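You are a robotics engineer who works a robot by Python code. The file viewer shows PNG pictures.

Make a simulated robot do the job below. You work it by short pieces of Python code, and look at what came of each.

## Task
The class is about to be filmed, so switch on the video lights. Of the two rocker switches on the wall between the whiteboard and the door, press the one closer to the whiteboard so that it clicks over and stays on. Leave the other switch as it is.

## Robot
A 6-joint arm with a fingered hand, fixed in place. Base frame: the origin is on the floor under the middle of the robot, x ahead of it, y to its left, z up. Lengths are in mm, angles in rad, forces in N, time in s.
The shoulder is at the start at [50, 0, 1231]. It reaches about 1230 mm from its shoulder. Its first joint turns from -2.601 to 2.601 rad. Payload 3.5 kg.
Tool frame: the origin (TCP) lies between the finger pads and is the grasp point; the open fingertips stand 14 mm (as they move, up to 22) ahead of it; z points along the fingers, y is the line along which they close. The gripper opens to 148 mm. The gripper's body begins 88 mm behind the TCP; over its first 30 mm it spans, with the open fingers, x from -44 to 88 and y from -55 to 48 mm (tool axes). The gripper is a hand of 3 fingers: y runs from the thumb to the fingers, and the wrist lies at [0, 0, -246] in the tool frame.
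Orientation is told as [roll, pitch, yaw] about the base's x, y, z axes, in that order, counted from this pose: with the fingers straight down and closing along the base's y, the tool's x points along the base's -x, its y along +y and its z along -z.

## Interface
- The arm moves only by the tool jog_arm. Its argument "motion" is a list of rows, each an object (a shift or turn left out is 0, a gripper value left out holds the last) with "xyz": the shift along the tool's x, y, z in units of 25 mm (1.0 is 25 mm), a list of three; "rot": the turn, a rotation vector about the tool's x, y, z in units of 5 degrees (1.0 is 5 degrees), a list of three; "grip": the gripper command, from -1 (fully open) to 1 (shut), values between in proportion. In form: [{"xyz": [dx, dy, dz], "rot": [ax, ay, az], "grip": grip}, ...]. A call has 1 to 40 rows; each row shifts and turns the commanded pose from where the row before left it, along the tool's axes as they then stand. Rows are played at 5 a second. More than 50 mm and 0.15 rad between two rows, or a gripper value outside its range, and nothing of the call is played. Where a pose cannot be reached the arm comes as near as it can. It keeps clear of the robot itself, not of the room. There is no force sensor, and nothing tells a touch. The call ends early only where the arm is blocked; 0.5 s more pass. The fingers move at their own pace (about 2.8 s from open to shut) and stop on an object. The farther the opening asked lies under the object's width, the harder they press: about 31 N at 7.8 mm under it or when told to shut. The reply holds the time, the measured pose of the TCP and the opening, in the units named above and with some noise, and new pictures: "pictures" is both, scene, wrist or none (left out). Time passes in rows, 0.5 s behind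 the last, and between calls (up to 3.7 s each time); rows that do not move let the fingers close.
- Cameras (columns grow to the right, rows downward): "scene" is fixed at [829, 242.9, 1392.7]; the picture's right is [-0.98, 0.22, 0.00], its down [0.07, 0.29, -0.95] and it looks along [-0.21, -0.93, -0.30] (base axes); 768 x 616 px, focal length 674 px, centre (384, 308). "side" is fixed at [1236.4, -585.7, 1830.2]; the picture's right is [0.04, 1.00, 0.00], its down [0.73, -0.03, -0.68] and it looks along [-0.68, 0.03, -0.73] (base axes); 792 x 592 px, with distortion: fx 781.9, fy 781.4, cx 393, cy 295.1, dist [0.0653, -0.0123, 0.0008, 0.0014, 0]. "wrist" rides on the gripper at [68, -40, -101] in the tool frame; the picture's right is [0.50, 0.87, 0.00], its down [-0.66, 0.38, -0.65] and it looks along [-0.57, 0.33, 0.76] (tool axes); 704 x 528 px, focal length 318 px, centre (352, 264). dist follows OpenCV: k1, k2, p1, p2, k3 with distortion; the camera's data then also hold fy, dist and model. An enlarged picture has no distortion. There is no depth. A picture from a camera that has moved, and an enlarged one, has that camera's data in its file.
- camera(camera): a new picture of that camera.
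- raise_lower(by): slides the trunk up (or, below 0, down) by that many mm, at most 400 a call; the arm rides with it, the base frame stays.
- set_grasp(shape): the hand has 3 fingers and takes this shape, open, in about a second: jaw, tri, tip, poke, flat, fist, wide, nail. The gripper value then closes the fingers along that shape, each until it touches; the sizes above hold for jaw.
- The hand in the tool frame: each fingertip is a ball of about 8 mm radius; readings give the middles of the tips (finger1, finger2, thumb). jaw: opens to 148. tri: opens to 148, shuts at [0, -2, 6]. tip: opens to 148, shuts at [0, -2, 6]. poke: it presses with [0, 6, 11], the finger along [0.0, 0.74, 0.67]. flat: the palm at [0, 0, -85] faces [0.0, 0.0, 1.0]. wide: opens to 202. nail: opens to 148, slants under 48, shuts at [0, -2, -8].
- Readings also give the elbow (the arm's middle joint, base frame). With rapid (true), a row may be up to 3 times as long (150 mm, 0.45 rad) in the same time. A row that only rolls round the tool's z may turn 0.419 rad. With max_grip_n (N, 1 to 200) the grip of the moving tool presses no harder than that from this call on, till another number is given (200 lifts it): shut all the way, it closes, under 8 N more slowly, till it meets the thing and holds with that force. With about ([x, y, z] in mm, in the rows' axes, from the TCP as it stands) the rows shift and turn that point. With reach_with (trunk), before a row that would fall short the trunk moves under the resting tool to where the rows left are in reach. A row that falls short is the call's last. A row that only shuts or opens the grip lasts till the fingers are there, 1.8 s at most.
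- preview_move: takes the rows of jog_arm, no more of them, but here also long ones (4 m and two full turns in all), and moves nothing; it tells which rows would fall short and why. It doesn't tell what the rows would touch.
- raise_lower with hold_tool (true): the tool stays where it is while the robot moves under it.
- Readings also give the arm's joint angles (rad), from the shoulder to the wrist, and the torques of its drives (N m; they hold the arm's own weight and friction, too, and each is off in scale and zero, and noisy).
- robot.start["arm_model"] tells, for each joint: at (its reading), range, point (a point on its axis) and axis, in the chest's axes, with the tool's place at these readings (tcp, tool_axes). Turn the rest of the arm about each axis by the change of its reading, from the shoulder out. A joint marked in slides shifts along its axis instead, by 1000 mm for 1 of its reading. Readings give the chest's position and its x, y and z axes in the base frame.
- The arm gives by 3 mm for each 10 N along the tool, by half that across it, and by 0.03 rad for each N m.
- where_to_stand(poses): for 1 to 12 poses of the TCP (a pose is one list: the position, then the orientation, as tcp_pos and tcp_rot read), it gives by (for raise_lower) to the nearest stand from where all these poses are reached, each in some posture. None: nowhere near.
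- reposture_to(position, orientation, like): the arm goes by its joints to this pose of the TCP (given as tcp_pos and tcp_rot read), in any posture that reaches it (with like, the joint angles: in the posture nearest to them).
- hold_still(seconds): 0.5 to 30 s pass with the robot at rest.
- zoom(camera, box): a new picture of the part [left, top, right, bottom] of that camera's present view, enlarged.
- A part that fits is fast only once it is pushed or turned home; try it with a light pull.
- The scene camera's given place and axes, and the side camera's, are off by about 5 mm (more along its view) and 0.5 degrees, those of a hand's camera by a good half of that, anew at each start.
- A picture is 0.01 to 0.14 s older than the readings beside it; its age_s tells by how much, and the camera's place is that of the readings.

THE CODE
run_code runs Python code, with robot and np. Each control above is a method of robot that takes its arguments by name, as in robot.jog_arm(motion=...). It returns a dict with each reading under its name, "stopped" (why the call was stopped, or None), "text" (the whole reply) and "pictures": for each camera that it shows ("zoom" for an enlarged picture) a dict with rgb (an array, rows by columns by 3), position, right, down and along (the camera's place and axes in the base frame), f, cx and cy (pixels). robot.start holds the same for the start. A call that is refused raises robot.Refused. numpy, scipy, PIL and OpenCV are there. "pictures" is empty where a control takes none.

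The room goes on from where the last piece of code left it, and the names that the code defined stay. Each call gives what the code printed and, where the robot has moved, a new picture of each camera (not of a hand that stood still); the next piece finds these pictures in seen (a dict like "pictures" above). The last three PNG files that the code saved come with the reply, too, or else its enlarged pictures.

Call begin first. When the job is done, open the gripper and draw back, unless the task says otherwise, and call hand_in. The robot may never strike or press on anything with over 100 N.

Request:
begin()

```text
The code runs in /workdir/runs/start0.
t: 0.0
tcp_pos: [833.3, -283.4, 986.5]
tcp_rot: [-0.001, 0.001, 0.0]
grip_width: 147.8
shape: jaw
fingertips: [[70.7, 40.6, 5.7], [-70.8, 41.2, 6.0], [0.4, -81.4, 6.4]]
joint angles: [0.347, 0.0, 0.173, 0.222, 0.0, -1.571, -1.918]
joint torques: [0.09, 0.01, 0.09, -0.27, -0.06, -0.01, 0.01]
elbow: [741.7, -249.5, 1230.6]
trunk travel left (down, up): [-746.0, 224.0]
chest position: [1.3, -0.2, 1230.2]
chest axes: [[1.0, 0.0, 0.0], [0.0, 1.0, 0.0], [0.0, 0.0, 1.0]]
at 0 s; pictures: scene, wrist, side
```

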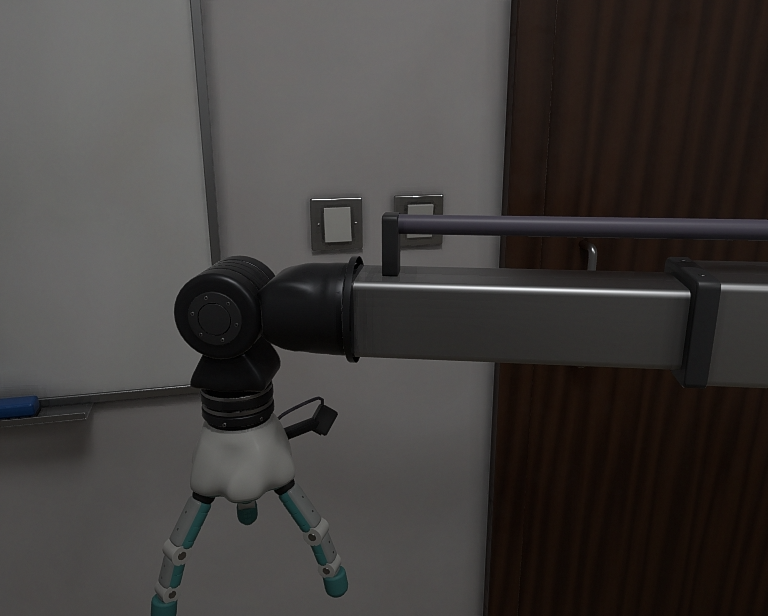

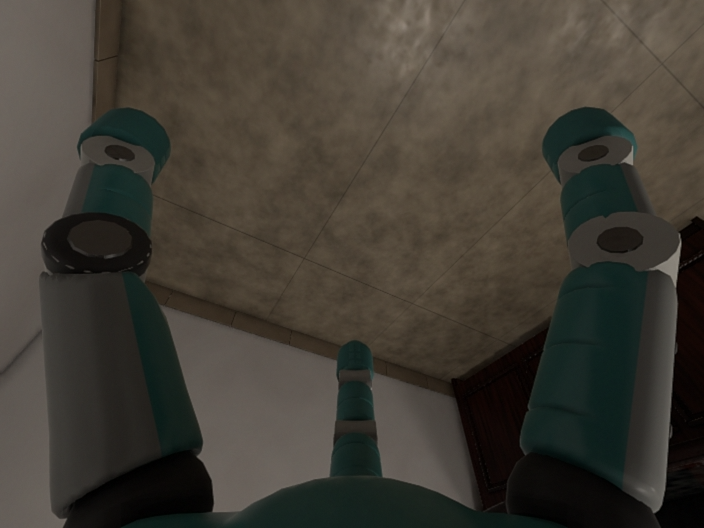

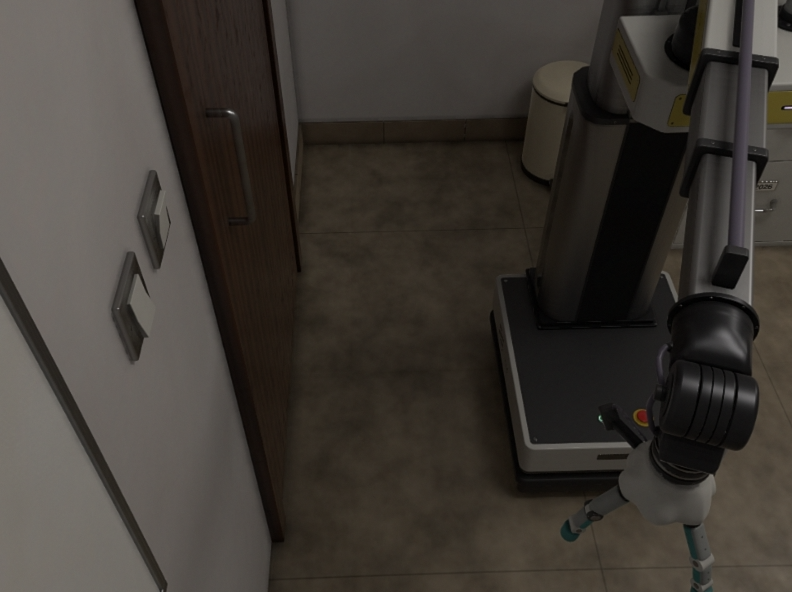

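```python
import pprint
pprint.pprint({k:v for k,v in robot.start.items() if k!='pictures'})
for k,v in robot.start['pictures'].items():
    print(k,{a:b for a,b in v.items() if a!='rgb'})
z1=robot.zoom(camera='scene',box=[295,170,455,290])
z2=robot.zoom(camera='side',box=[70,160,230,380])
for z in (z1,z2):
    print({a:b for a,b in z['pictures']['zoom'].items() if a!='rgb'}, z['pictures']['zoom']['rgb'].shape)
```

```text
{'arm_model': {'at': [0.34732,
                      0.0,
                      0.17244,
                      0.22113,
                      -0.00017,
                      -1.5708,
                      -1.91812],
               'axis': [[0.0, 0.0, -1.0],
                        [0.0, 0.0, 0.0],
                        [0.9403, -0.3404, 0.0],
                        [0.9403, -0.3404, 0.0],
                        [0.9403, -0.3404, 0.0],
                        [-0.3404, -0.9403, 0.0001],
                        [-0.0001, -0.0001, -1.0]],
               'point': [[50.0, 0.0, -109.9],
                         [50.0, 0.0, 0.1],
                         [513.0, -167.6, 0.1],
                         [739.8, -249.7, 0.1],
                         [739.8, -249.7, 0.1],
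                         [833.9, -283.8, 0.1],
                         [833.9, -283.8, -64.9]],
               'range': [[-2.56563, 2.56563],
                         [0.0, 0.0],
                         [0.0, 0.27925],
                         [0.0, 0.27925],
                         [-2.86234, 2.86234],
                         [-2.00713, 2.00713],
                         [-3.00197, 3.00197]],
               'slides': [False, False, True, True, False, False, False],
               'tcp': [833.8, -283.8, -245.6],
               'tool_axes': [[-1.0, 0.0, 0.0001],
                             [0.0, 1.0, -0.0001],
                             [-0.0001, -0.0001, -1.0]]},
 'chest axes': [[1.0, 0.0, 0.0], [0.0, 1.0, 0.0], [0.0, 0.0, 1.0]],
 'chest position': [1.3, -0.2, 1230.2],
 'elbow': [741.7, -249.5, 1230.6],
 'fingertips': [[70.7, 40.6, 5.7], [-70.8, 41.2, 6.0], [0.4, -81.4, 6.4]],
 'grip_width': 147.8,
 'joint angles': [0.347, 0.0, 0.173, 0.222, 0.0, -1.571, -1.918],
 'joint torques': [0.09, 0.01, 0.09, -0.27, -0.06, -0.01, 0.01],
 'shape': 'jaw',
 'stopped': None,
 't': 0.0,
 'tcp_pos': [833.3, -283.4, 986.5],
 'tcp_rot': [-0.001, 0.001, 0.0],
 'text': 't: 0.0\n'
         'tcp_pos: [833.3, -283.4, 986.5]\n'
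         'tcp_rot: [-0.001, 0.001, 0.0]\n'
         'grip_width: 147.8\n'
         'shape: jaw\n'
         'fingertips: [[70.7, 40.6, 5.7], [-70.8, 41.2, 6.0], [0.4, -81.4, '
         '6.4]]\n'
         'joint angles: [0.347, 0.0, 0.173, 0.222, 0.0, -1.571, -1.918]\n'
         'joint torques: [0.09, 0.01, 0.09, -0.27, -0.06, -0.01, 0.01]\n'
         'elbow: [741.7, -249.5, 1230.6]\n'
         'trunk travel left (down, up): [-746.0, 224.0]\n'
         'chest position: [1.3, -0.2, 1230.2]\n'
         'chest axes: [[1.0, 0.0, 0.0], [0.0, 1.0, 0.0], [0.0, 0.0, 1.0]]',
 'trunk travel left (down, up)': [-746.0, 224.0]}
scene {'position': array([ 829. ,  242.9, 1392.7]), 'right': array([-0.9756,  0.2194,  0.    ]), 'down': array([ 0.0659,  0.2931, -0.9538]), 'along': array([-0.2092, -0.9306, -0.3004]), 'f': 673.9, 'cx': 384.0, 'cy': 308.0, 'age_s': 0.101}
wrist {'position': array([ 765.4, -323.6, 1087.3]), 'right': array([-5.003e-01,  8.658e-01,  4.000e-04]), 'down': array([0.6558, 0.3786, 0.6532]), 'along': array([ 0.5655,  0.3271, -0.7571]), 'f': 317.7, 'cx': 352.0, 'cy': 264.0, 'age_s': 0.048}
side {'position': array([1236.4, -585.7, 1830.2]), 'right': array([0.0387, 0.9992, 0.    ]), 'down': array([ 0.7334, -0.0284, -0.6792]), 'along': array([-0.6786,  0.0263, -0.734 ]), 'f': 781.9, 'cx': 393.0, 'cy': 295.1, 'fy': 781.4, 'dist': array([ 0.0653, -0.0123,  0.0008,  0.0014,  0.    ]), 'model': 'radial', 'age_s': 0.113}
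{'position': array([ 829. ,  242.9, 1392.7]), 'right': array([-0.9756,  0.2194,  0.    ]), 'down': array([ 0.0659,  0.2931, -0.9538]), 'along': array([-0.2092, -0.9306, -0.3004]), 'f': 3234.6, 'cx': 427.2, 'cy': 682.4, 'age_s': 0.101} (616, 768, 3)
{'position': array([1236.4, -585.7, 1830.2]), 'right': array([0.0387, 0.9992, 0.    ]), 'down': array([ 0.7334, -0.0284, -0.6792]), 'along': array([-0.6786,  0.0263, -0.734 ]), 'f': 2094.6, 'cx': 1042.4, 'cy': 360.8, 'age_s': 0.113} (588, 792, 3)
at 0 s; pictures: 002_zoom.png, 003_zoom.png
```

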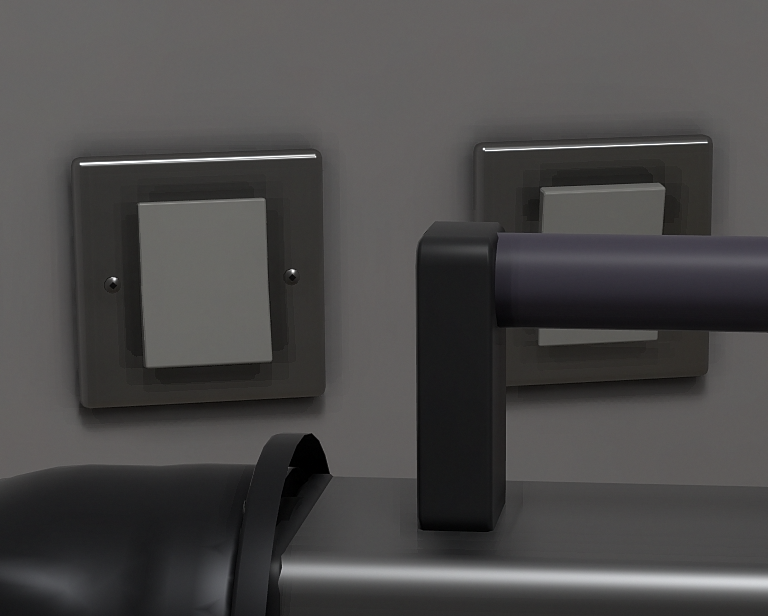

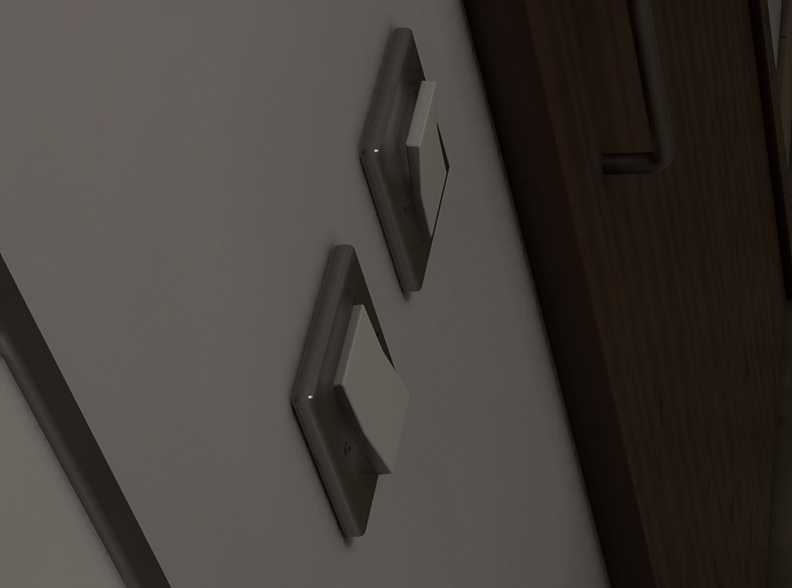

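```python
from PIL import Image
def ray(c,u,v):
    d=np.array(c['along'])+np.array(c['right'])*(u-c['cx'])/c['f']+np.array(c['down'])*(v-c['cy'])/c.get('fy',c['f'])
    return np.array(c['position'],float), d/np.linalg.norm(d)
def tri(rs):
    A=np.zeros((3,3));b=np.zeros(3)
    for p,d in rs:
        M=np.eye(3)-np.outer(d,d);A+=M;b+=M@p
    X=np.linalg.solve(A,b)
    return X,[round(float(np.linalg.norm(np.cross(X-p,d))),1) for p,d in rs]
def proj(c,X):
    r=np.array(X)-c['position'];z=r@c['along']
    return np.array([c['cx']+c['f']*(r@c['right'])/z,c['cy']+c['f']*(r@c['down'])/z])
c1=z1['pictures']['zoom'];c2=z2['pictures']['zoom']
for n,a,b in [('TL',(139,204),(342,385)),('TR',(265,199),(363,305)),('BL',(146,367),(391,473)),('BR',(272,361),(409,395)),('pTL',(80,163),(311,397)),('screwL',(112,284),(347,449)),('p2TL',(484,149),(376,150)),('r2TL',(543,194),(419,147)),('r2TR',(665,188),(436,82)),('r2BL',(540,346),(432,236))]:
    X,e=tri([ray(c1,*a),ray(c2,*b)]);print(n,X.round(1),e)
z3=robot.zoom(camera='side',box=[90,245,210,370])
z4=robot.zoom(camera='scene',box=[280,175,400,275])
```

```text
TL [ 682.4 -836.9 1222.4] [4.2, 4.2]
TR [ 639.6 -836.5 1222.8] [4.3, 4.3]
BL [ 682.2 -830.3 1168. ] [4.3, 4.3]
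BR [ 639.1 -830.2 1168.1] [4.1, 4.1]
pTL [ 701.1 -841.7 1236.2] [4.4, 4.4]
screwL [ 691.9 -839.8 1195.1] [4.2, 4.2]
p2TL [ 562.  -841.8 1236.9] [4.7, 4.7]
r2TL [ 544.1 -829.7 1222.6] [4.6, 4.6]
r2TR [ 500.8 -829.1 1223.3] [4.5, 4.5]
r2BL [ 542.9 -835.8 1168.3] [4.5, 4.5]
at 0 s; pictures: 004_zoom.png, 005_zoom.png
```

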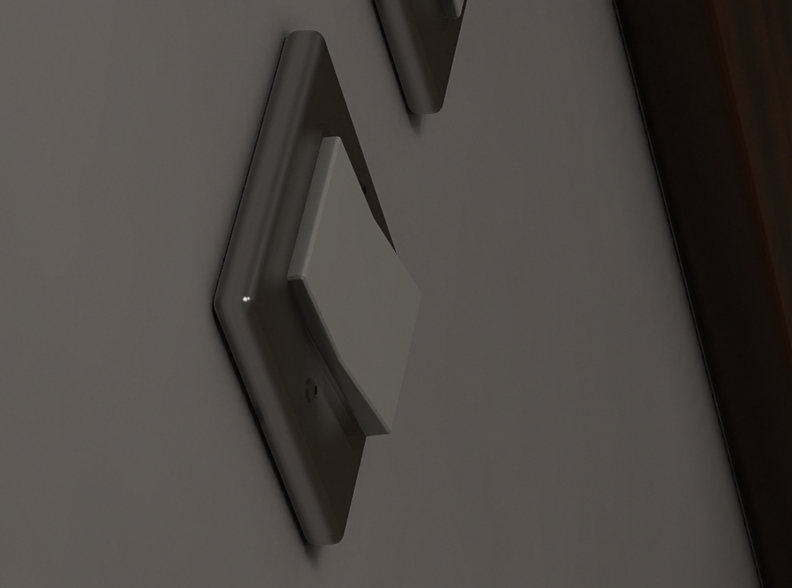

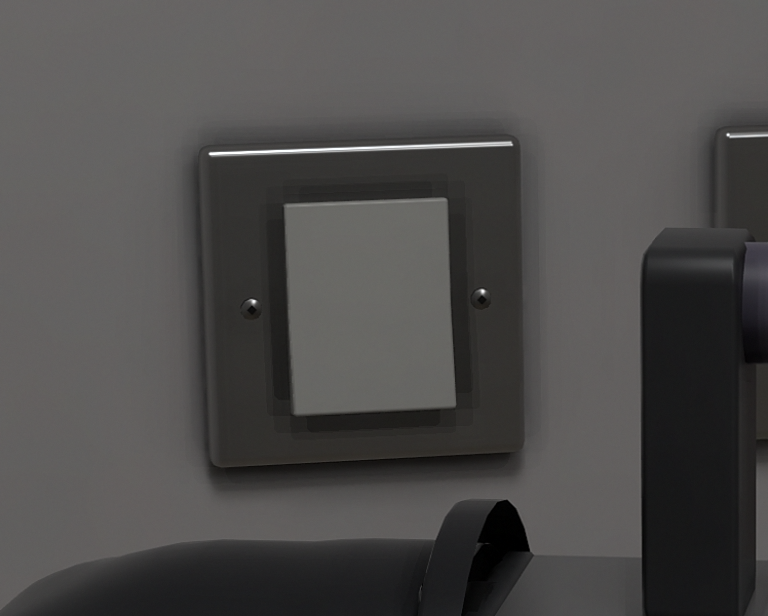

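```python
r=robot.set_grasp(shape='poke');print(r['text'])
r=robot.hold_still(seconds=1);print(r['text'])
```

```text
t: 1.6
tcp_pos: [833.3, -283.4, 986.5]
tcp_rot: [-0.001, 0.001, 0.0]
grip_width: 0.0
shape: poke
fingertips: [[15.0, 8.9, -30.3], [-15.1, 7.8, -30.9], [0.2, 1.9, 5.5]]
joint angles: [0.347, 0.0, 0.173, 0.222, 0.0, -1.571, -1.918]
joint torques: [-0.01, 0.01, 0.11, -0.14, -0.07, -0.01, 0.02]
elbow: [741.7, -249.5, 1230.6]
trunk travel left (down, up): [-746.0, 224.0]
chest position: [1.3, -0.2, 1230.2]
chest axes: [[1.0, 0.0, 0.0], [0.0, 1.0, 0.0], [0.0, 0.0, 1.0]]
t: 2.6
tcp_pos: [833.3, -283.4, 986.5]
tcp_rot: [-0.001, 0.001, 0.0]
grip_width: 0.0
shape: poke
fingertips: [[15.9, 9.6, -32.1], [-17.0, 9.2, -31.5], [-0.1, -0.2, 5.8]]
joint angles: [0.347, 0.0, 0.173, 0.222, 0.0, -1.571, -1.918]
joint torques: [0.01, 0.01, 0.09, -0.21, -0.05, 0.0, 0.01]
elbow: [741.7, -249.5, 1230.6]
trunk travel left (down, up): [-746.0, 224.0]
chest position: [1.3, -0.2, 1230.2]
chest axes: [[1.0, 0.0, 0.0], [0.0, 1.0, 0.0], [0.0, 0.0, 1.0]]
at 3 s; pictures: scene, wrist, side
```

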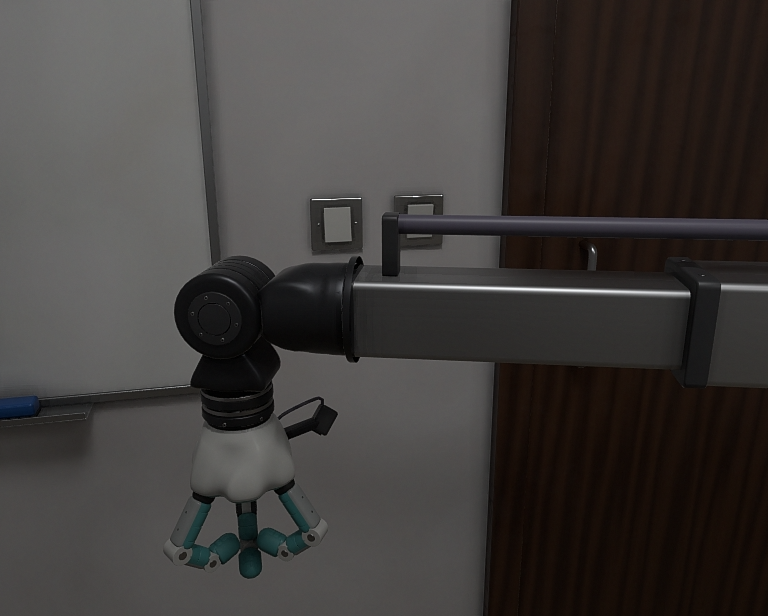

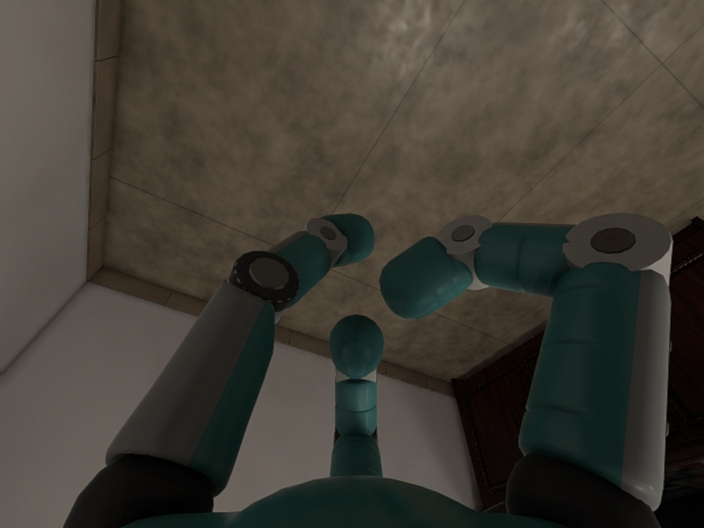

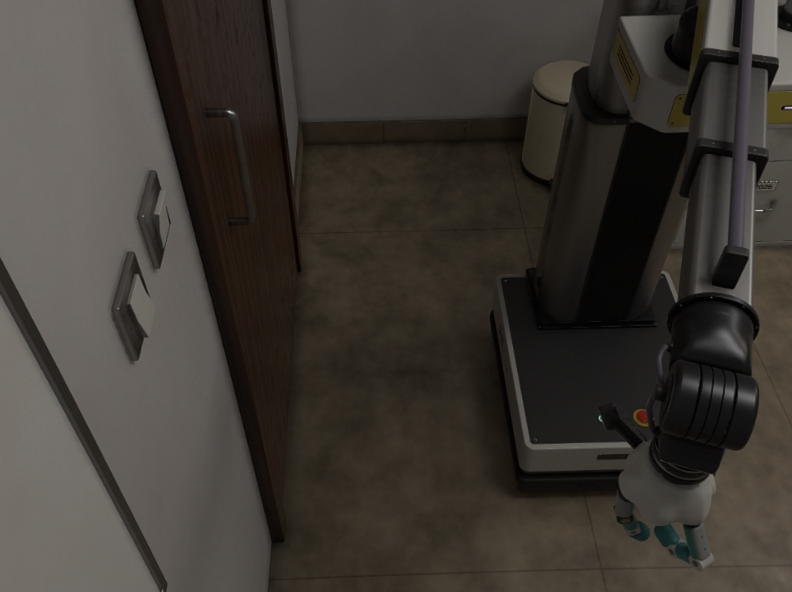

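```python
from scipy.spatial.transform import Rotation as Rot
R0=np.diag([-1.,1,-1])
def Rof(r): return Rot.from_euler('xyz',r['tcp_rot']).as_matrix()@R0
def rotof(R): return Rot.from_matrix(R@R0.T).as_euler('xyz')
def rows_to(p0,Ra,p1,Rb,step=25,astep=0.08,pivot=np.zeros(3)):
    p0=np.array(p0,float);p1=np.array(p1,float)
    rv=Rot.from_matrix(Ra.T@Rb).as_rotvec()
    a=p0+Ra@pivot;b=p1+Rb@pivot
    n=int(max(1,np.ceil(np.linalg.norm(p1-p0)/step),np.ceil(np.linalg.norm(rv)/astep)))
    rows=[];p=p0;R=Ra
    for i in range(1,n+1):
        Rn=Ra@Rot.from_rotvec(rv*i/n).as_matrix()
        pn=a+(b-a)*i/n-Rn@pivot
        rows.append({'xyz':(R.T@(pn-p)/25).tolist(),'rot':(rv/n/np.radians(5)).tolist()})
        p=pn;R=Rn
    return rows
Rw=Rot.from_euler('x',-90,degrees=True).as_matrix()@R0
print(Rw.round(2))
rows=rows_to(r['tcp_pos'],Rof(r),[700,-640,1200],Rw,pivot=np.array([0,0,-246.]))
print(len(rows))
print(robot.preview_move(motion=rows)['text'])
print(robot.where_to_stand(poses=[[700,-640,1200,*rotof(Rw)],[661,-830,1177,*rotof(Rw)]])['text'])
```

```text
[[-1.  0.  0.]
 [ 0.  0. -1.]
 [ 0. -1. -0.]]
20
would fall short: row 2, 3, 5, 7, 9, 11, 12, 13, 15, 17, 18, 19, 20 (row 2: the arm can't take that pose from this posture; short by 9.0 mm and 0.035 rad; no clear posture reaches the last pose from here; with reach_with the robot looks for a place from which the rows are in reach)
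fingertips at the last pose, as now bent (base frame): [[684.0, -608.0, 1189.0], [717.0, -608.0, 1189.0], [700.0, -646.0, 1199.0]]
by: None
at 3 s; pictures: scene, wrist, side
```

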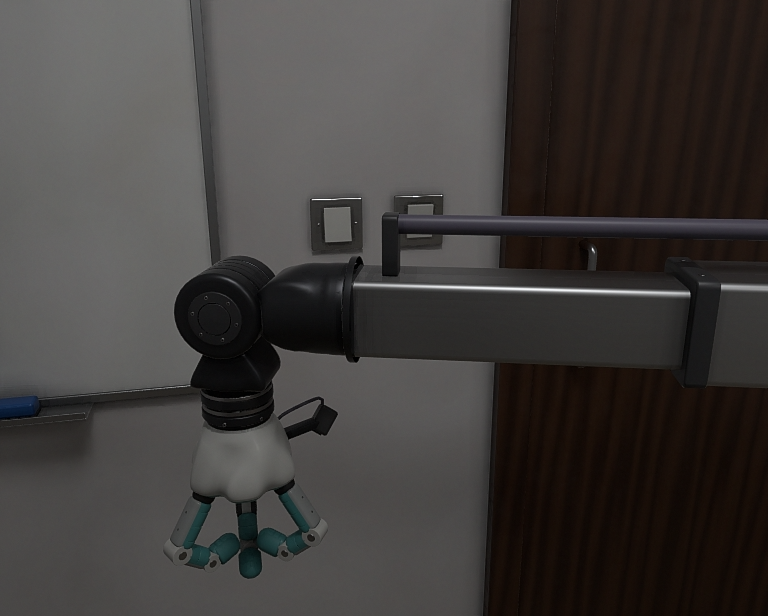

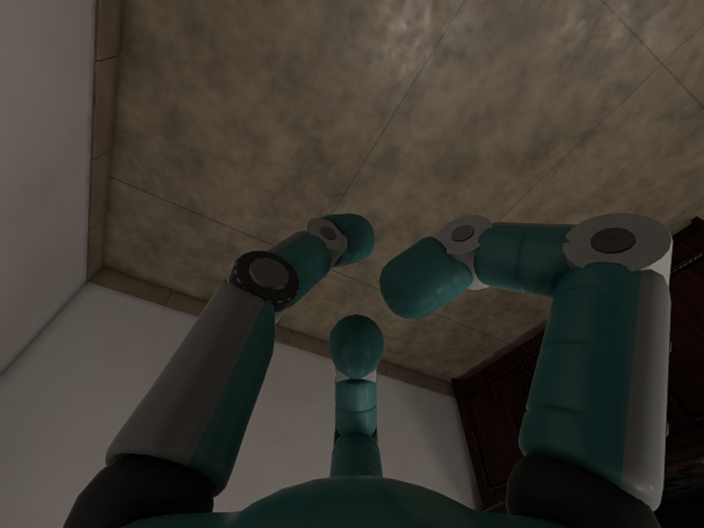

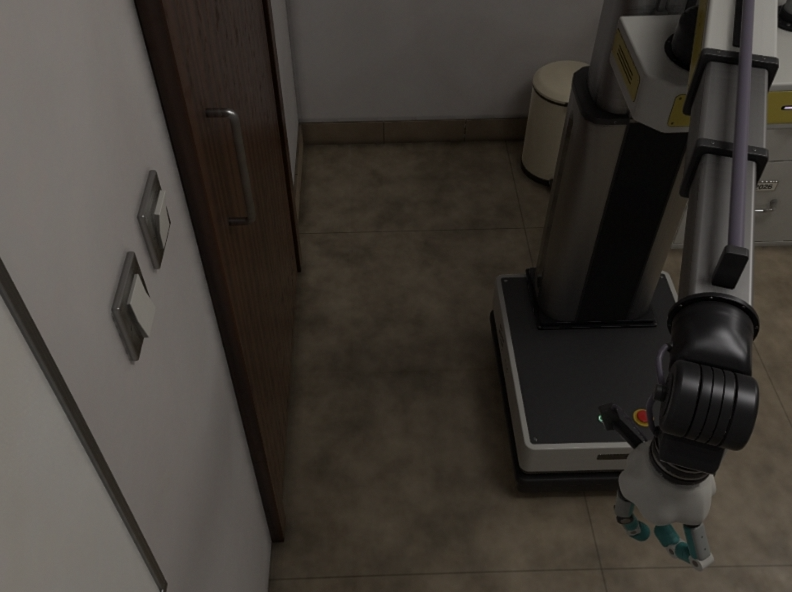

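```python
W=np.array([0,0,-246.])
wz=(np.array(r['tcp_pos'])+Rof(r)@W);print(wz)
for tgt in ([700,-640,wz[2]],[700,-640,1230.3],[833,-530,wz[2]]):
    rows=rows_to(r['tcp_pos'],Rof(r),tgt,Rw,pivot=W)
    print(tgt,robot.preview_move(motion=rows)['text'])
for p in ([700,-640,1230.3],[661,-830,1177],[661,-830,1230.3],[700,-640,1200]):
    print(p,robot.where_to_stand(poses=[[*p,*rotof(Rw)]])['text'])
```

```text
[ 833.54599984 -283.15400004 1232.499754  ]
[700, -640, np.float64(1232.499754000082)] every row is in reach
fingertips at the last pose, as now bent (base frame): [[684.0, -609.0, 1221.0], [717.0, -609.0, 1221.0], [700.0, -647.0, 1231.0]]
[700, -640, 1230.3] every row is in reach
fingertips at the last pose, as now bent (base frame): [[684.0, -608.0, 1219.0], [717.0, -608.0, 1219.0], [700.0, -646.0, 1229.0]]
[833, -530, np.float64(1232.499754000082)] every row is in reach
fingertips at the last pose, as now bent (base frame): [[818.0, -498.0, 1221.0], [851.0, -498.0, 1221.0], [834.0, -536.0, 1231.0]]
[700, -640, 1230.3] by: 0.0
[661, -830, 1177] by: None
[661, -830, 1230.3] by: 0.0
[700, -640, 1200] by: None
at 3 s; pictures: scene, wrist, side
```

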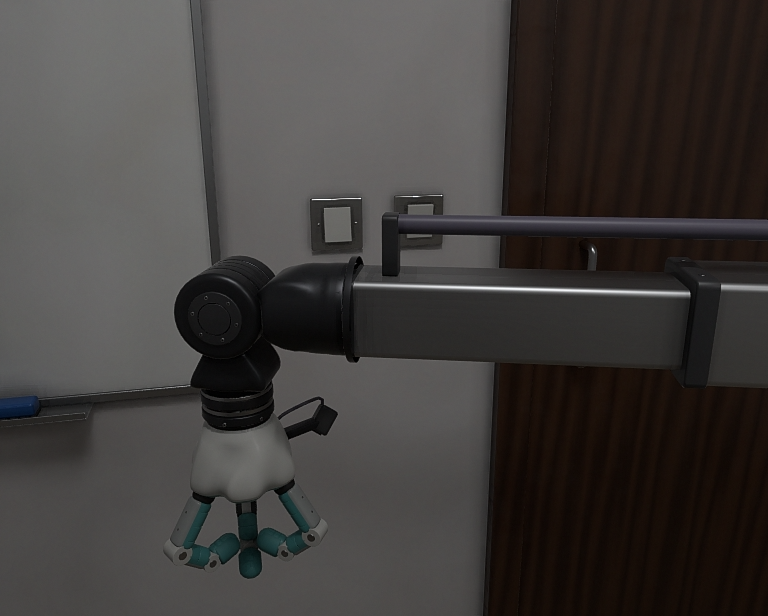

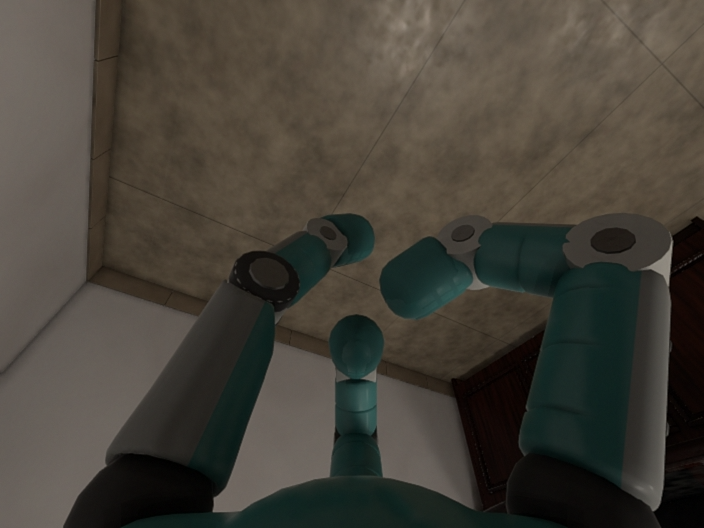

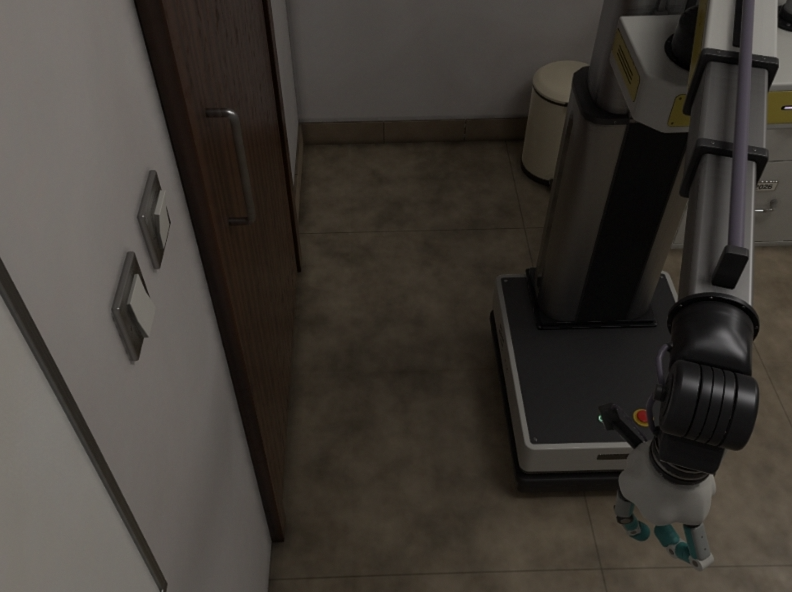

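```python
rows=rows_to(r['tcp_pos'],Rof(r),[700,-640,1232],Rw,pivot=W,astep=0.06)
r=robot.jog_arm(motion=rows);print(r['text'])
if not r['stopped']:
    r=robot.raise_lower(by=-50);print(r['text'])
```

```text
t: 8.5
tcp_pos: [701.7, -639.2, 1228.8]
tcp_rot: [-1.563, -0.002, 0.003]
grip_width: 0.0
shape: poke
fingertips: [[15.9, 9.6, -32.1], [-17.0, 9.2, -31.5], [-0.1, -0.2, 5.8]]
joint angles: [0.545, 0.0, 0.138, 0.182, -1.562, -1.025, -1.573]
joint torques: [-0.01, 0.02, 0.29, 0.14, -0.99, -0.02, 0.03]
elbow: [614.4, -343.7, 1231.0]
joints allow a turn about the tool's z of: [4.538, -1.396]
trunk travel left (down, up): [-746.0, 224.0]
chest position: [1.4, -0.2, 1230.4]
chest axes: [[1.0, 0.0, -0.0001], [0.0, 1.0, 0.0], [0.0001, 0.0, 1.0]]
t: 9.7
tcp_pos: [702.0, -638.2, 1179.9]
tcp_rot: [-1.567, 0.0, 0.002]
grip_width: 0.0
shape: poke
fingertips: [[15.9, 9.6, -32.1], [-17.0, 9.2, -31.5], [-0.1, -0.2, 5.8]]
joint angles: [0.545, 0.0, 0.14, 0.182, -1.566, -1.025, -1.573]
joint torques: [-0.17, 0.01, -0.02, 0.02, -0.97, -0.01, 0.02]
elbow: [617.5, -341.9, 1181.9]
trunk travel left (down, up): [-696.0, 274.0]
chest position: [-0.3, -0.1, 1182.1]
chest axes: [[1.0, 0.0, -0.0001], [0.0, 1.0, 0.0], [0.0001, 0.0, 1.0]]
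at 10 s; pictures: scene, wrist, side
```

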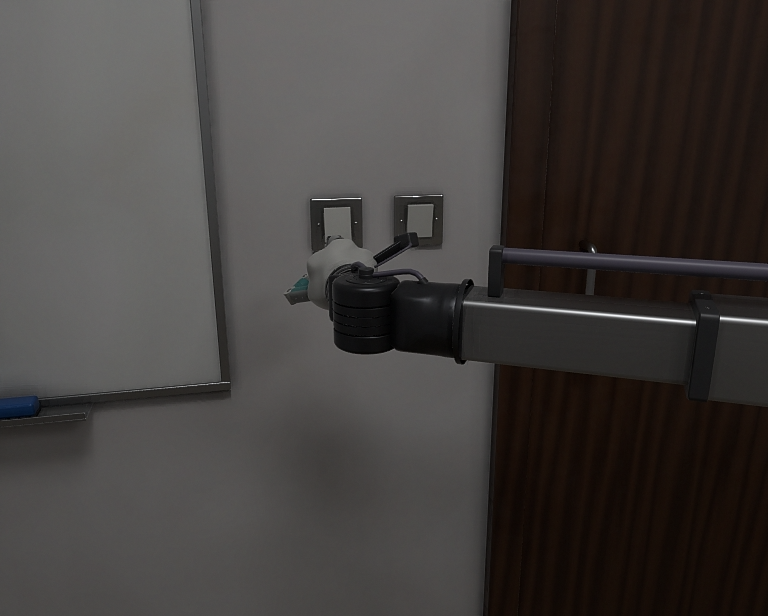

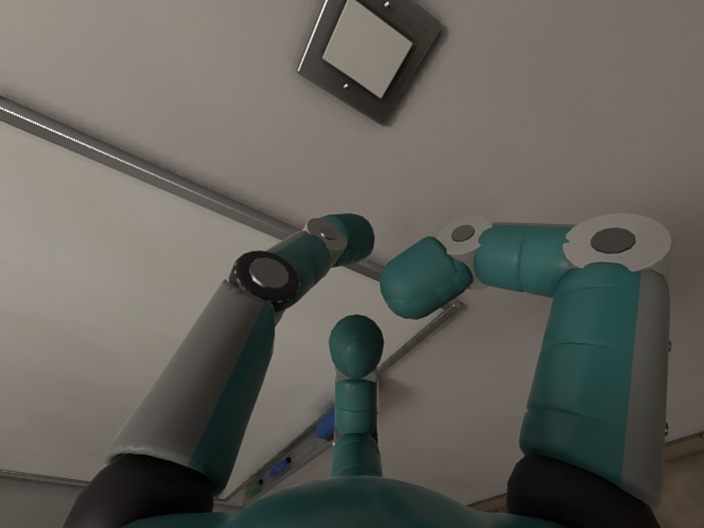

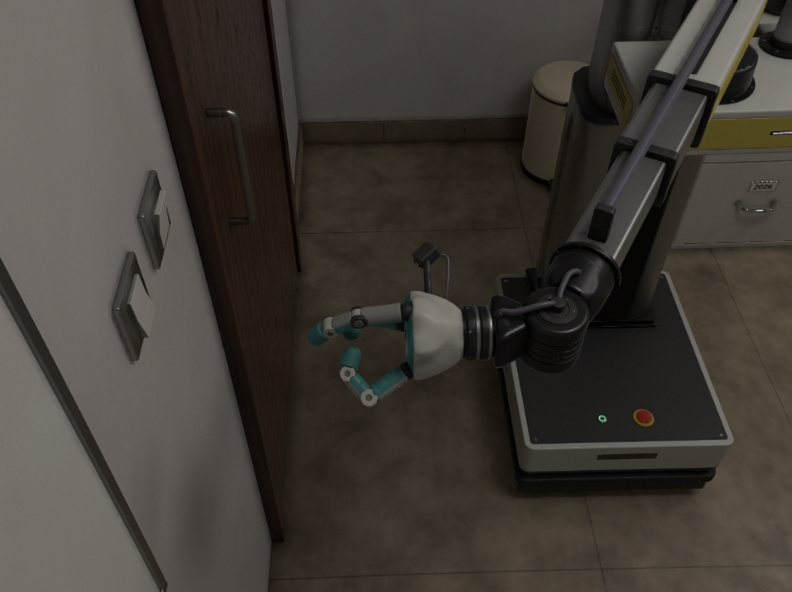

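```python
r=robot.hold_still(seconds=0.5)
wa=robot.zoom(camera='wrist',box=[270,0,470,150])['pictures']['zoom']
ra=r
rows=rows_to(r['tcp_pos'],Rof(r),[661,-745,r['tcp_pos'][2]],Rw,step=12)
print(robot.preview_move(motion=rows)['text'])
r=robot.jog_arm(motion=rows);r=robot.hold_still(seconds=0.6);print(r['text'])
w=robot.camera(camera='wrist')['pictures']['wrist']
uv=proj(w,[661,-835,1195]);print(uv)
wb=robot.zoom(camera='wrist',box=[int(uv[0]-140),max(0,int(uv[1]-105)),int(uv[0]+140),max(0,int(uv[1]-105))+210])['pictures']['zoom']
Image.fromarray(wa['rgb']).save('wa.png');Image.fromarray(wb['rgb']).save('wb.png')
```

```text
every row is in reach
fingertips at the last pose, as now bent (base frame): [[645.0, -715.0, 1170.0], [678.0, -715.0, 1170.0], [661.0, -753.0, 1180.0]]
t: 13.3
tcp_pos: [660.3, -746.8, 1180.1]
tcp_rot: [-1.567, 0.0, 0.002]
grip_width: 0.0
shape: poke
fingertips: [[15.9, 9.6, -32.1], [-17.0, 9.2, -31.5], [-0.1, -0.2, 5.8]]
joint angles: [0.688, 0.0, 0.154, 0.195, -1.566, -0.881, -1.574]
joint torques: [-0.22, 0.02, 0.05, -0.1, -0.83, 0.0, -0.01]
elbow: [582.0, -437.8, 1179.9]
trunk travel left (down, up): [-696.0, 274.0]
chest position: [-0.4, -0.2, 1182.1]
chest axes: [[1.0, 0.0, 0.0], [0.0, 1.0, 0.0], [0.0, 0.0, 1.0]]
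[329.28661472 149.53157406]
at 13 s; pictures: scene, wrist, side, wa.png, wb.png
```

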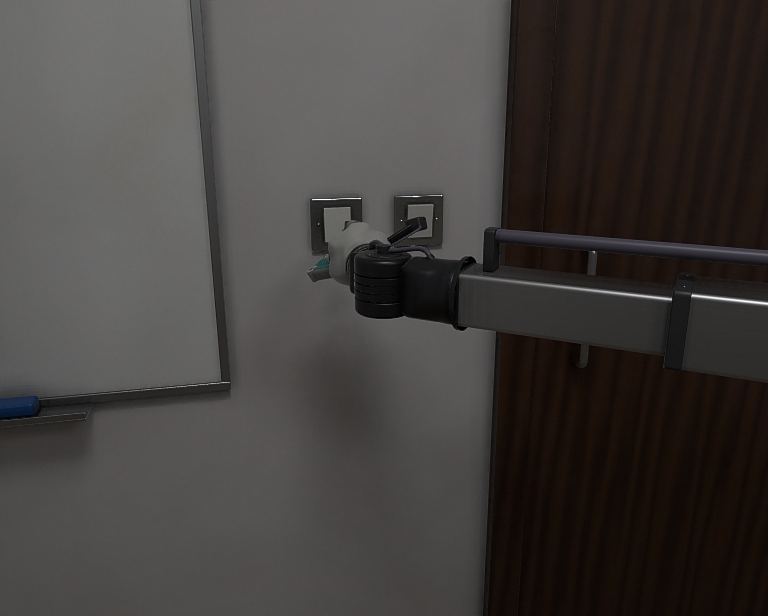

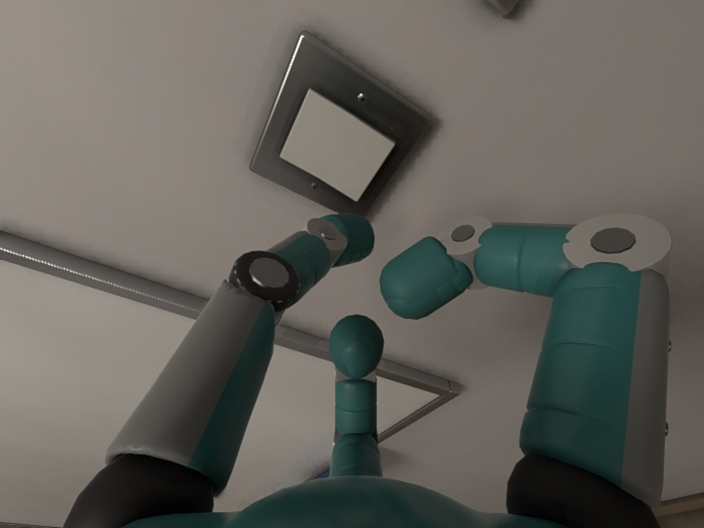

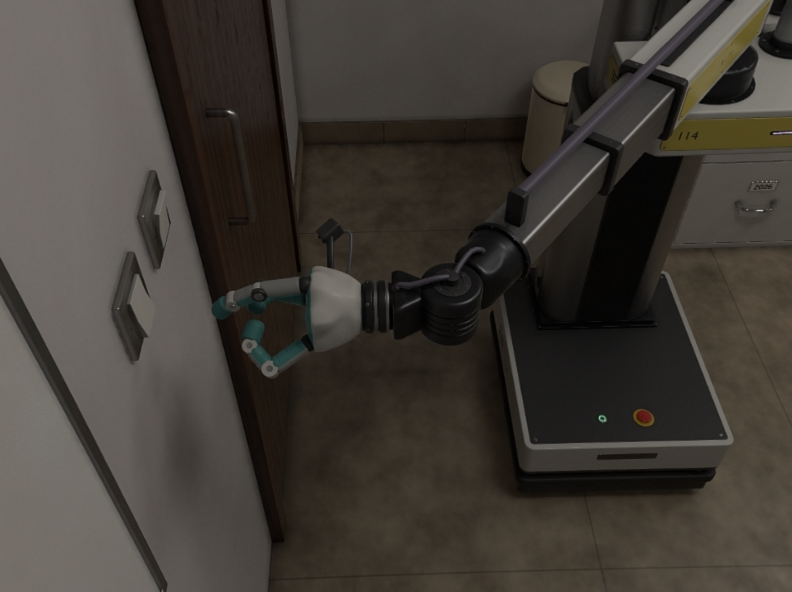

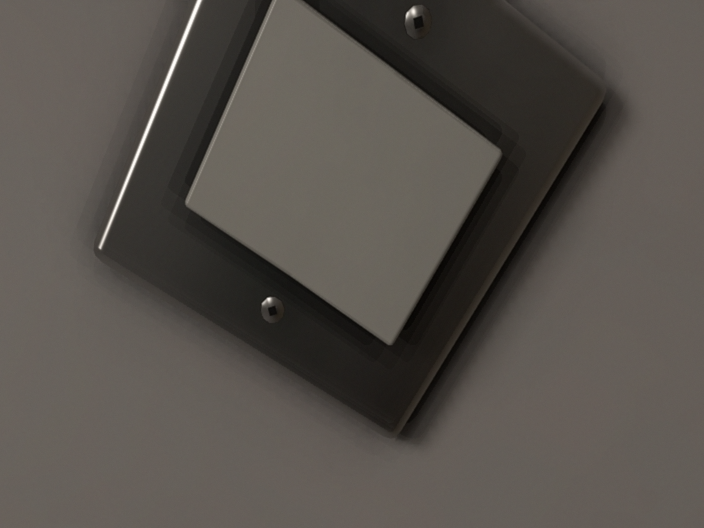

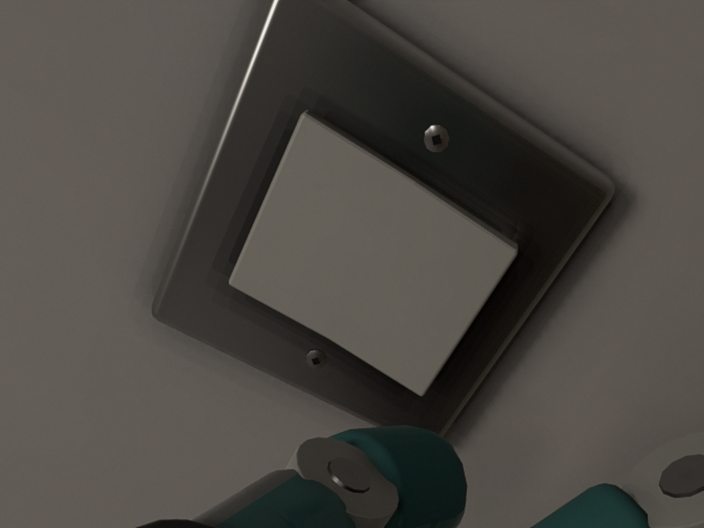

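```python
pts={'TL':((186,204),(229,283),(139,204),(342,385)),'BL':((392,346),(422,396),(146,367),(391,473)),'BR':((502,152),(517,249),(272,361),(409,395)),'screwL':((272,310),(315,360),(112,284),(347,449))}
for n,(a,b,c,d) in pts.items():
    X,e=tri([ray(wa,*a),ray(wb,*b)]);print(n,'wrist',X.round(1),e)
    X,e=tri([ray(wb,*b),ray(c2,*d)]);print(n,'wb+side',X.round(1),e)
    X,e=tri([ray(wa,*a),ray(wb,*b),ray(c1,*c),ray(c2,*d)]);print(n,'all',X.round(1),e)
print(tri([ray(wa,418,22),ray(wb,436,139)]))
from PIL import ImageDraw
def tip(r): return np.array(r['tcp_pos'])+Rof(r)@np.array(r['fingertips'][2])
s=robot.zoom(camera='side',box=[100,240,280,375])['pictures']['zoom']
im=Image.fromarray(s['rgb']);d=ImageDraw.Draw(im)
u,v=proj(s,tip(r));rad=8*s['f']/((tip(r)-s['position'])@s['along']);d.ellipse([u-rad,v-rad,u+rad,v+rad],outline='red');im.save('s.png');print(tip(r),u,v,rad)
```

```text
TL wrist [ 680.1 -835.3 1218.8] [0.3, 0.3]
TL wb+side [ 678.9 -837.2 1221. ] [2.7, 2.7]
TL all [ 681.2 -838.2 1220. ] [1.7, 0.9, 4.2, 4.9]
BL wrist [ 680.5 -829.5 1163.8] [0.4, 0.4]
BL wb+side [ 678.5 -830.  1166.4] [2.9, 2.9]
BL all [ 681.  -831.  1165.1] [2.0, 1.4, 4.3, 5.3]
BR wrist [ 637.  -831.1 1163.9] [0.4, 0.4]
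BR wb+side [ 635.2 -830.3 1166.4] [2.4, 2.4]
BR all [ 637.4 -831.3 1165.3] [1.8, 1.1, 4.5, 4.7]
screwL wrist [ 689.6 -838.  1191.3] [0.3, 0.3]
screwL wb+side [ 688.2 -839.8 1193.5] [2.8, 2.8]
screwL all [ 690.7 -840.9 1192.4] [1.8, 1.3, 4.2, 5.1]
(array([ 627.76661971, -837.76839498, 1191.29295487]), [0.3, 0.3])
[ 660.41160123 -752.60050587 1180.27797992] 529.5633941590731 333.5434150081217 31.56016229404399
at 13 s; pictures: s.png
```

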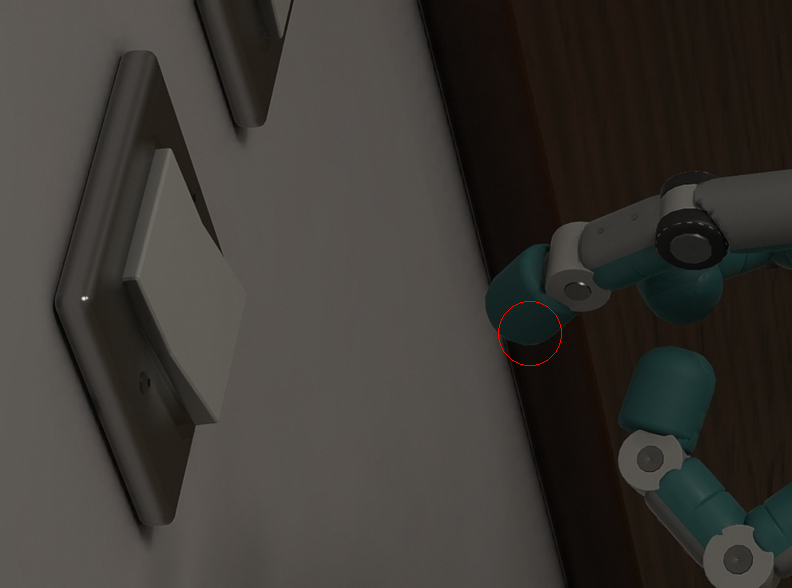

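```python
r=robot.raise_lower(by=-6);r=robot.hold_still(seconds=0.5);print(r['tcp_pos'])
rows=rows_to(r['tcp_pos'],Rof(r),[659,-803,r['tcp_pos'][2]],Rof(r),step=7)
r=robot.jog_arm(motion=rows);r=robot.hold_still(seconds=0.6);print(r['text']);print(tip(r))
def look():
    s=robot.zoom(camera='side',box=[90,245,230,365])['pictures']['zoom']
    w=robot.zoom(camera='wrist',box=[200,100,480,310])['pictures']['zoom']
    return s,w
s,w=look()
```

```text
[660.0, -747.1, 1174.5]
t: 17.5
tcp_pos: [660.1, -802.2, 1173.6]
tcp_rot: [-1.569, 0.001, 0.002]
grip_width: 0.0
shape: poke
fingertips: [[15.9, 9.6, -32.1], [-17.0, 9.2, -31.5], [-0.1, -0.2, 5.8]]
joint angles: [0.74, 0.0, 0.171, 0.213, -1.569, -0.829, -1.573]
joint torques: [0.04, 0.01, -0.21, -0.12, -0.79, -0.01, -0.01]
elbow: [586.5, -487.4, 1171.8]
trunk travel left (down, up): [-690.0, 280.0]
chest position: [-0.6, 1.0, 1174.3]
chest axes: [[1.0, 0.0, 0.0], [0.0, 1.0, 0.0001], [0.0, -0.0001, 1.0]]
[ 660.21179002 -808.00013793 1173.78948089]
at 17 s; pictures: scene, wrist, side, 036_zoom.png, 037_zoom.png
```

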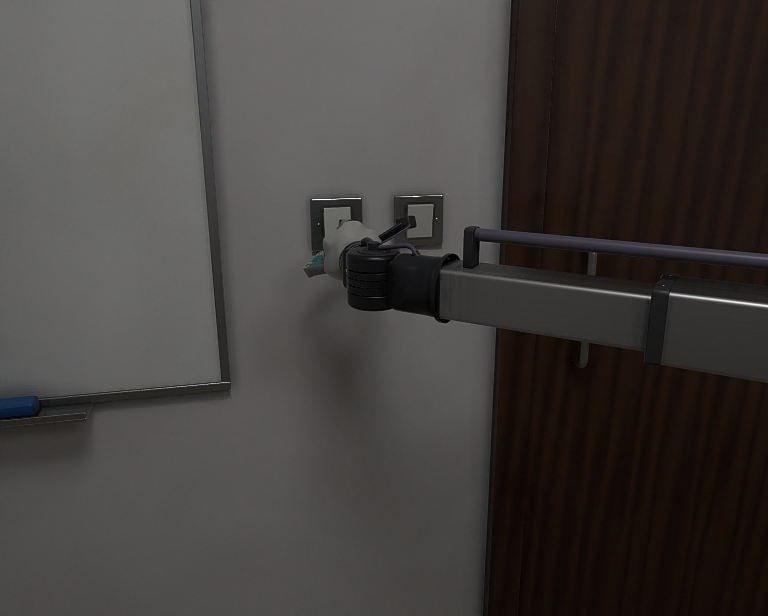

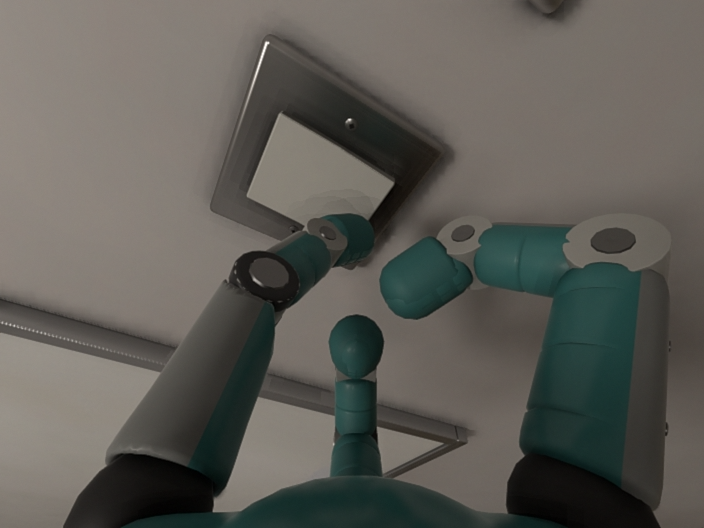

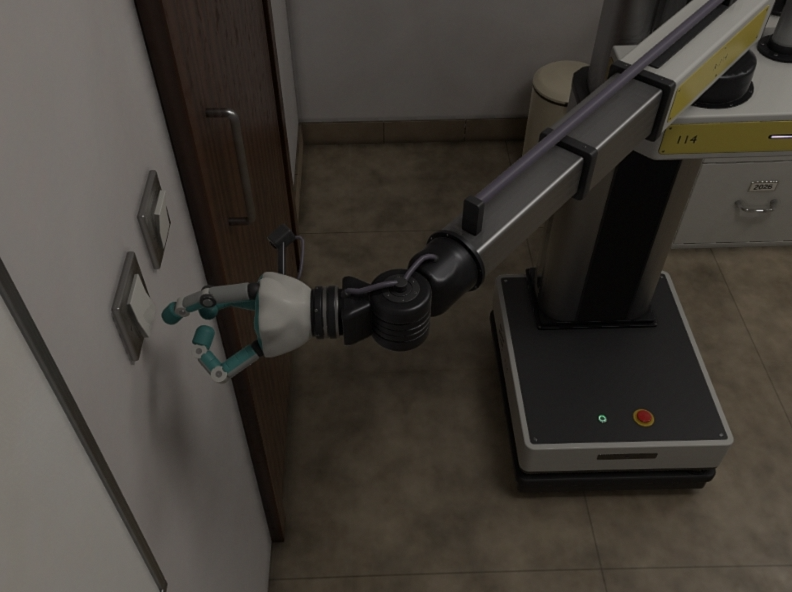

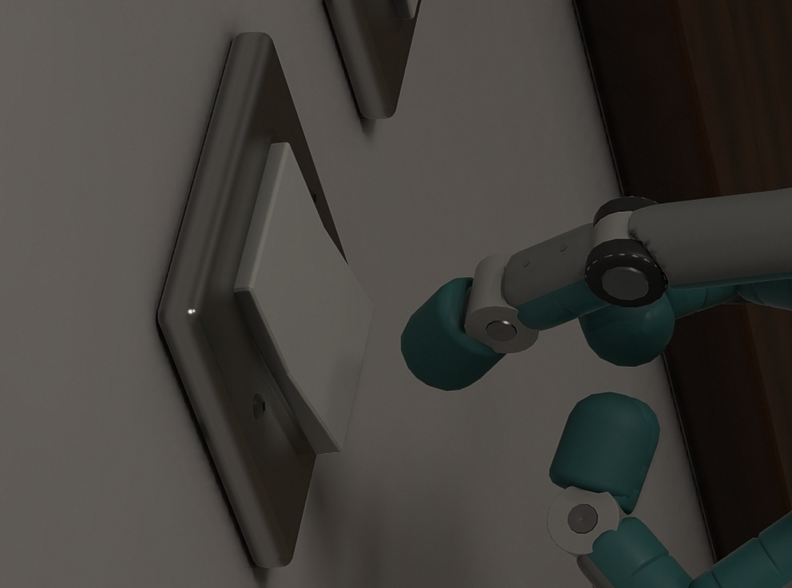

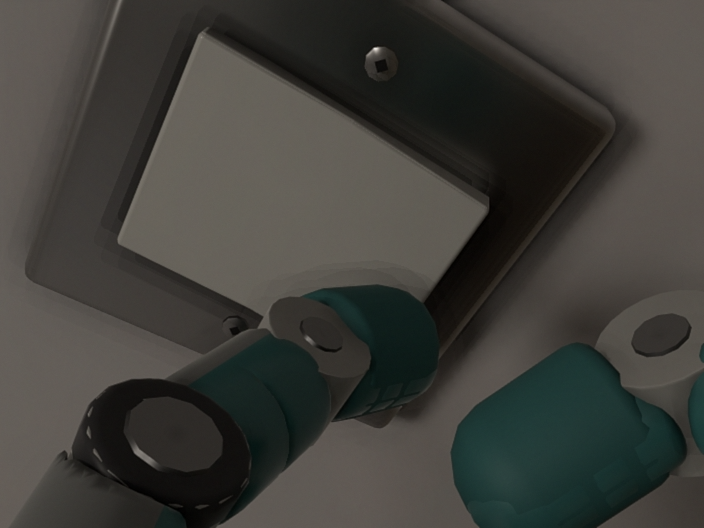

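```python
def push(mm,n):
    r=robot.jog_arm(motion=[{'xyz':[0,0,mm/25/n]}]*n)
    if r['stopped']: print('STOP',r['text'])
    print(r['tcp_pos'],r['tcp_rot'],r['fingertips'][2],tip(r).round(1),r['joint torques'])
    return r
r=push(10,4);r=push(4,3)
s,w=look()
```

```text
[658.5, -812.4, 1174.0] [-1.567, 0.001, 0.001] [-0.1, -0.2, 5.8] [ 658.6 -818.2 1174.2] [-0.15, 0.02, -0.35, -0.37, -0.8, 0.04, 0.0]
[658.8, -816.0, 1173.4] [-1.571, -0.001, 0.003] [-0.1, -0.2, 5.8] [ 658.9 -821.8 1173.6] [0.52, 0.02, 0.0, 0.04, -0.8, -0.02, 0.01]
at 19 s; pictures: scene, wrist, side, 041_zoom.png, 042_zoom.png
```

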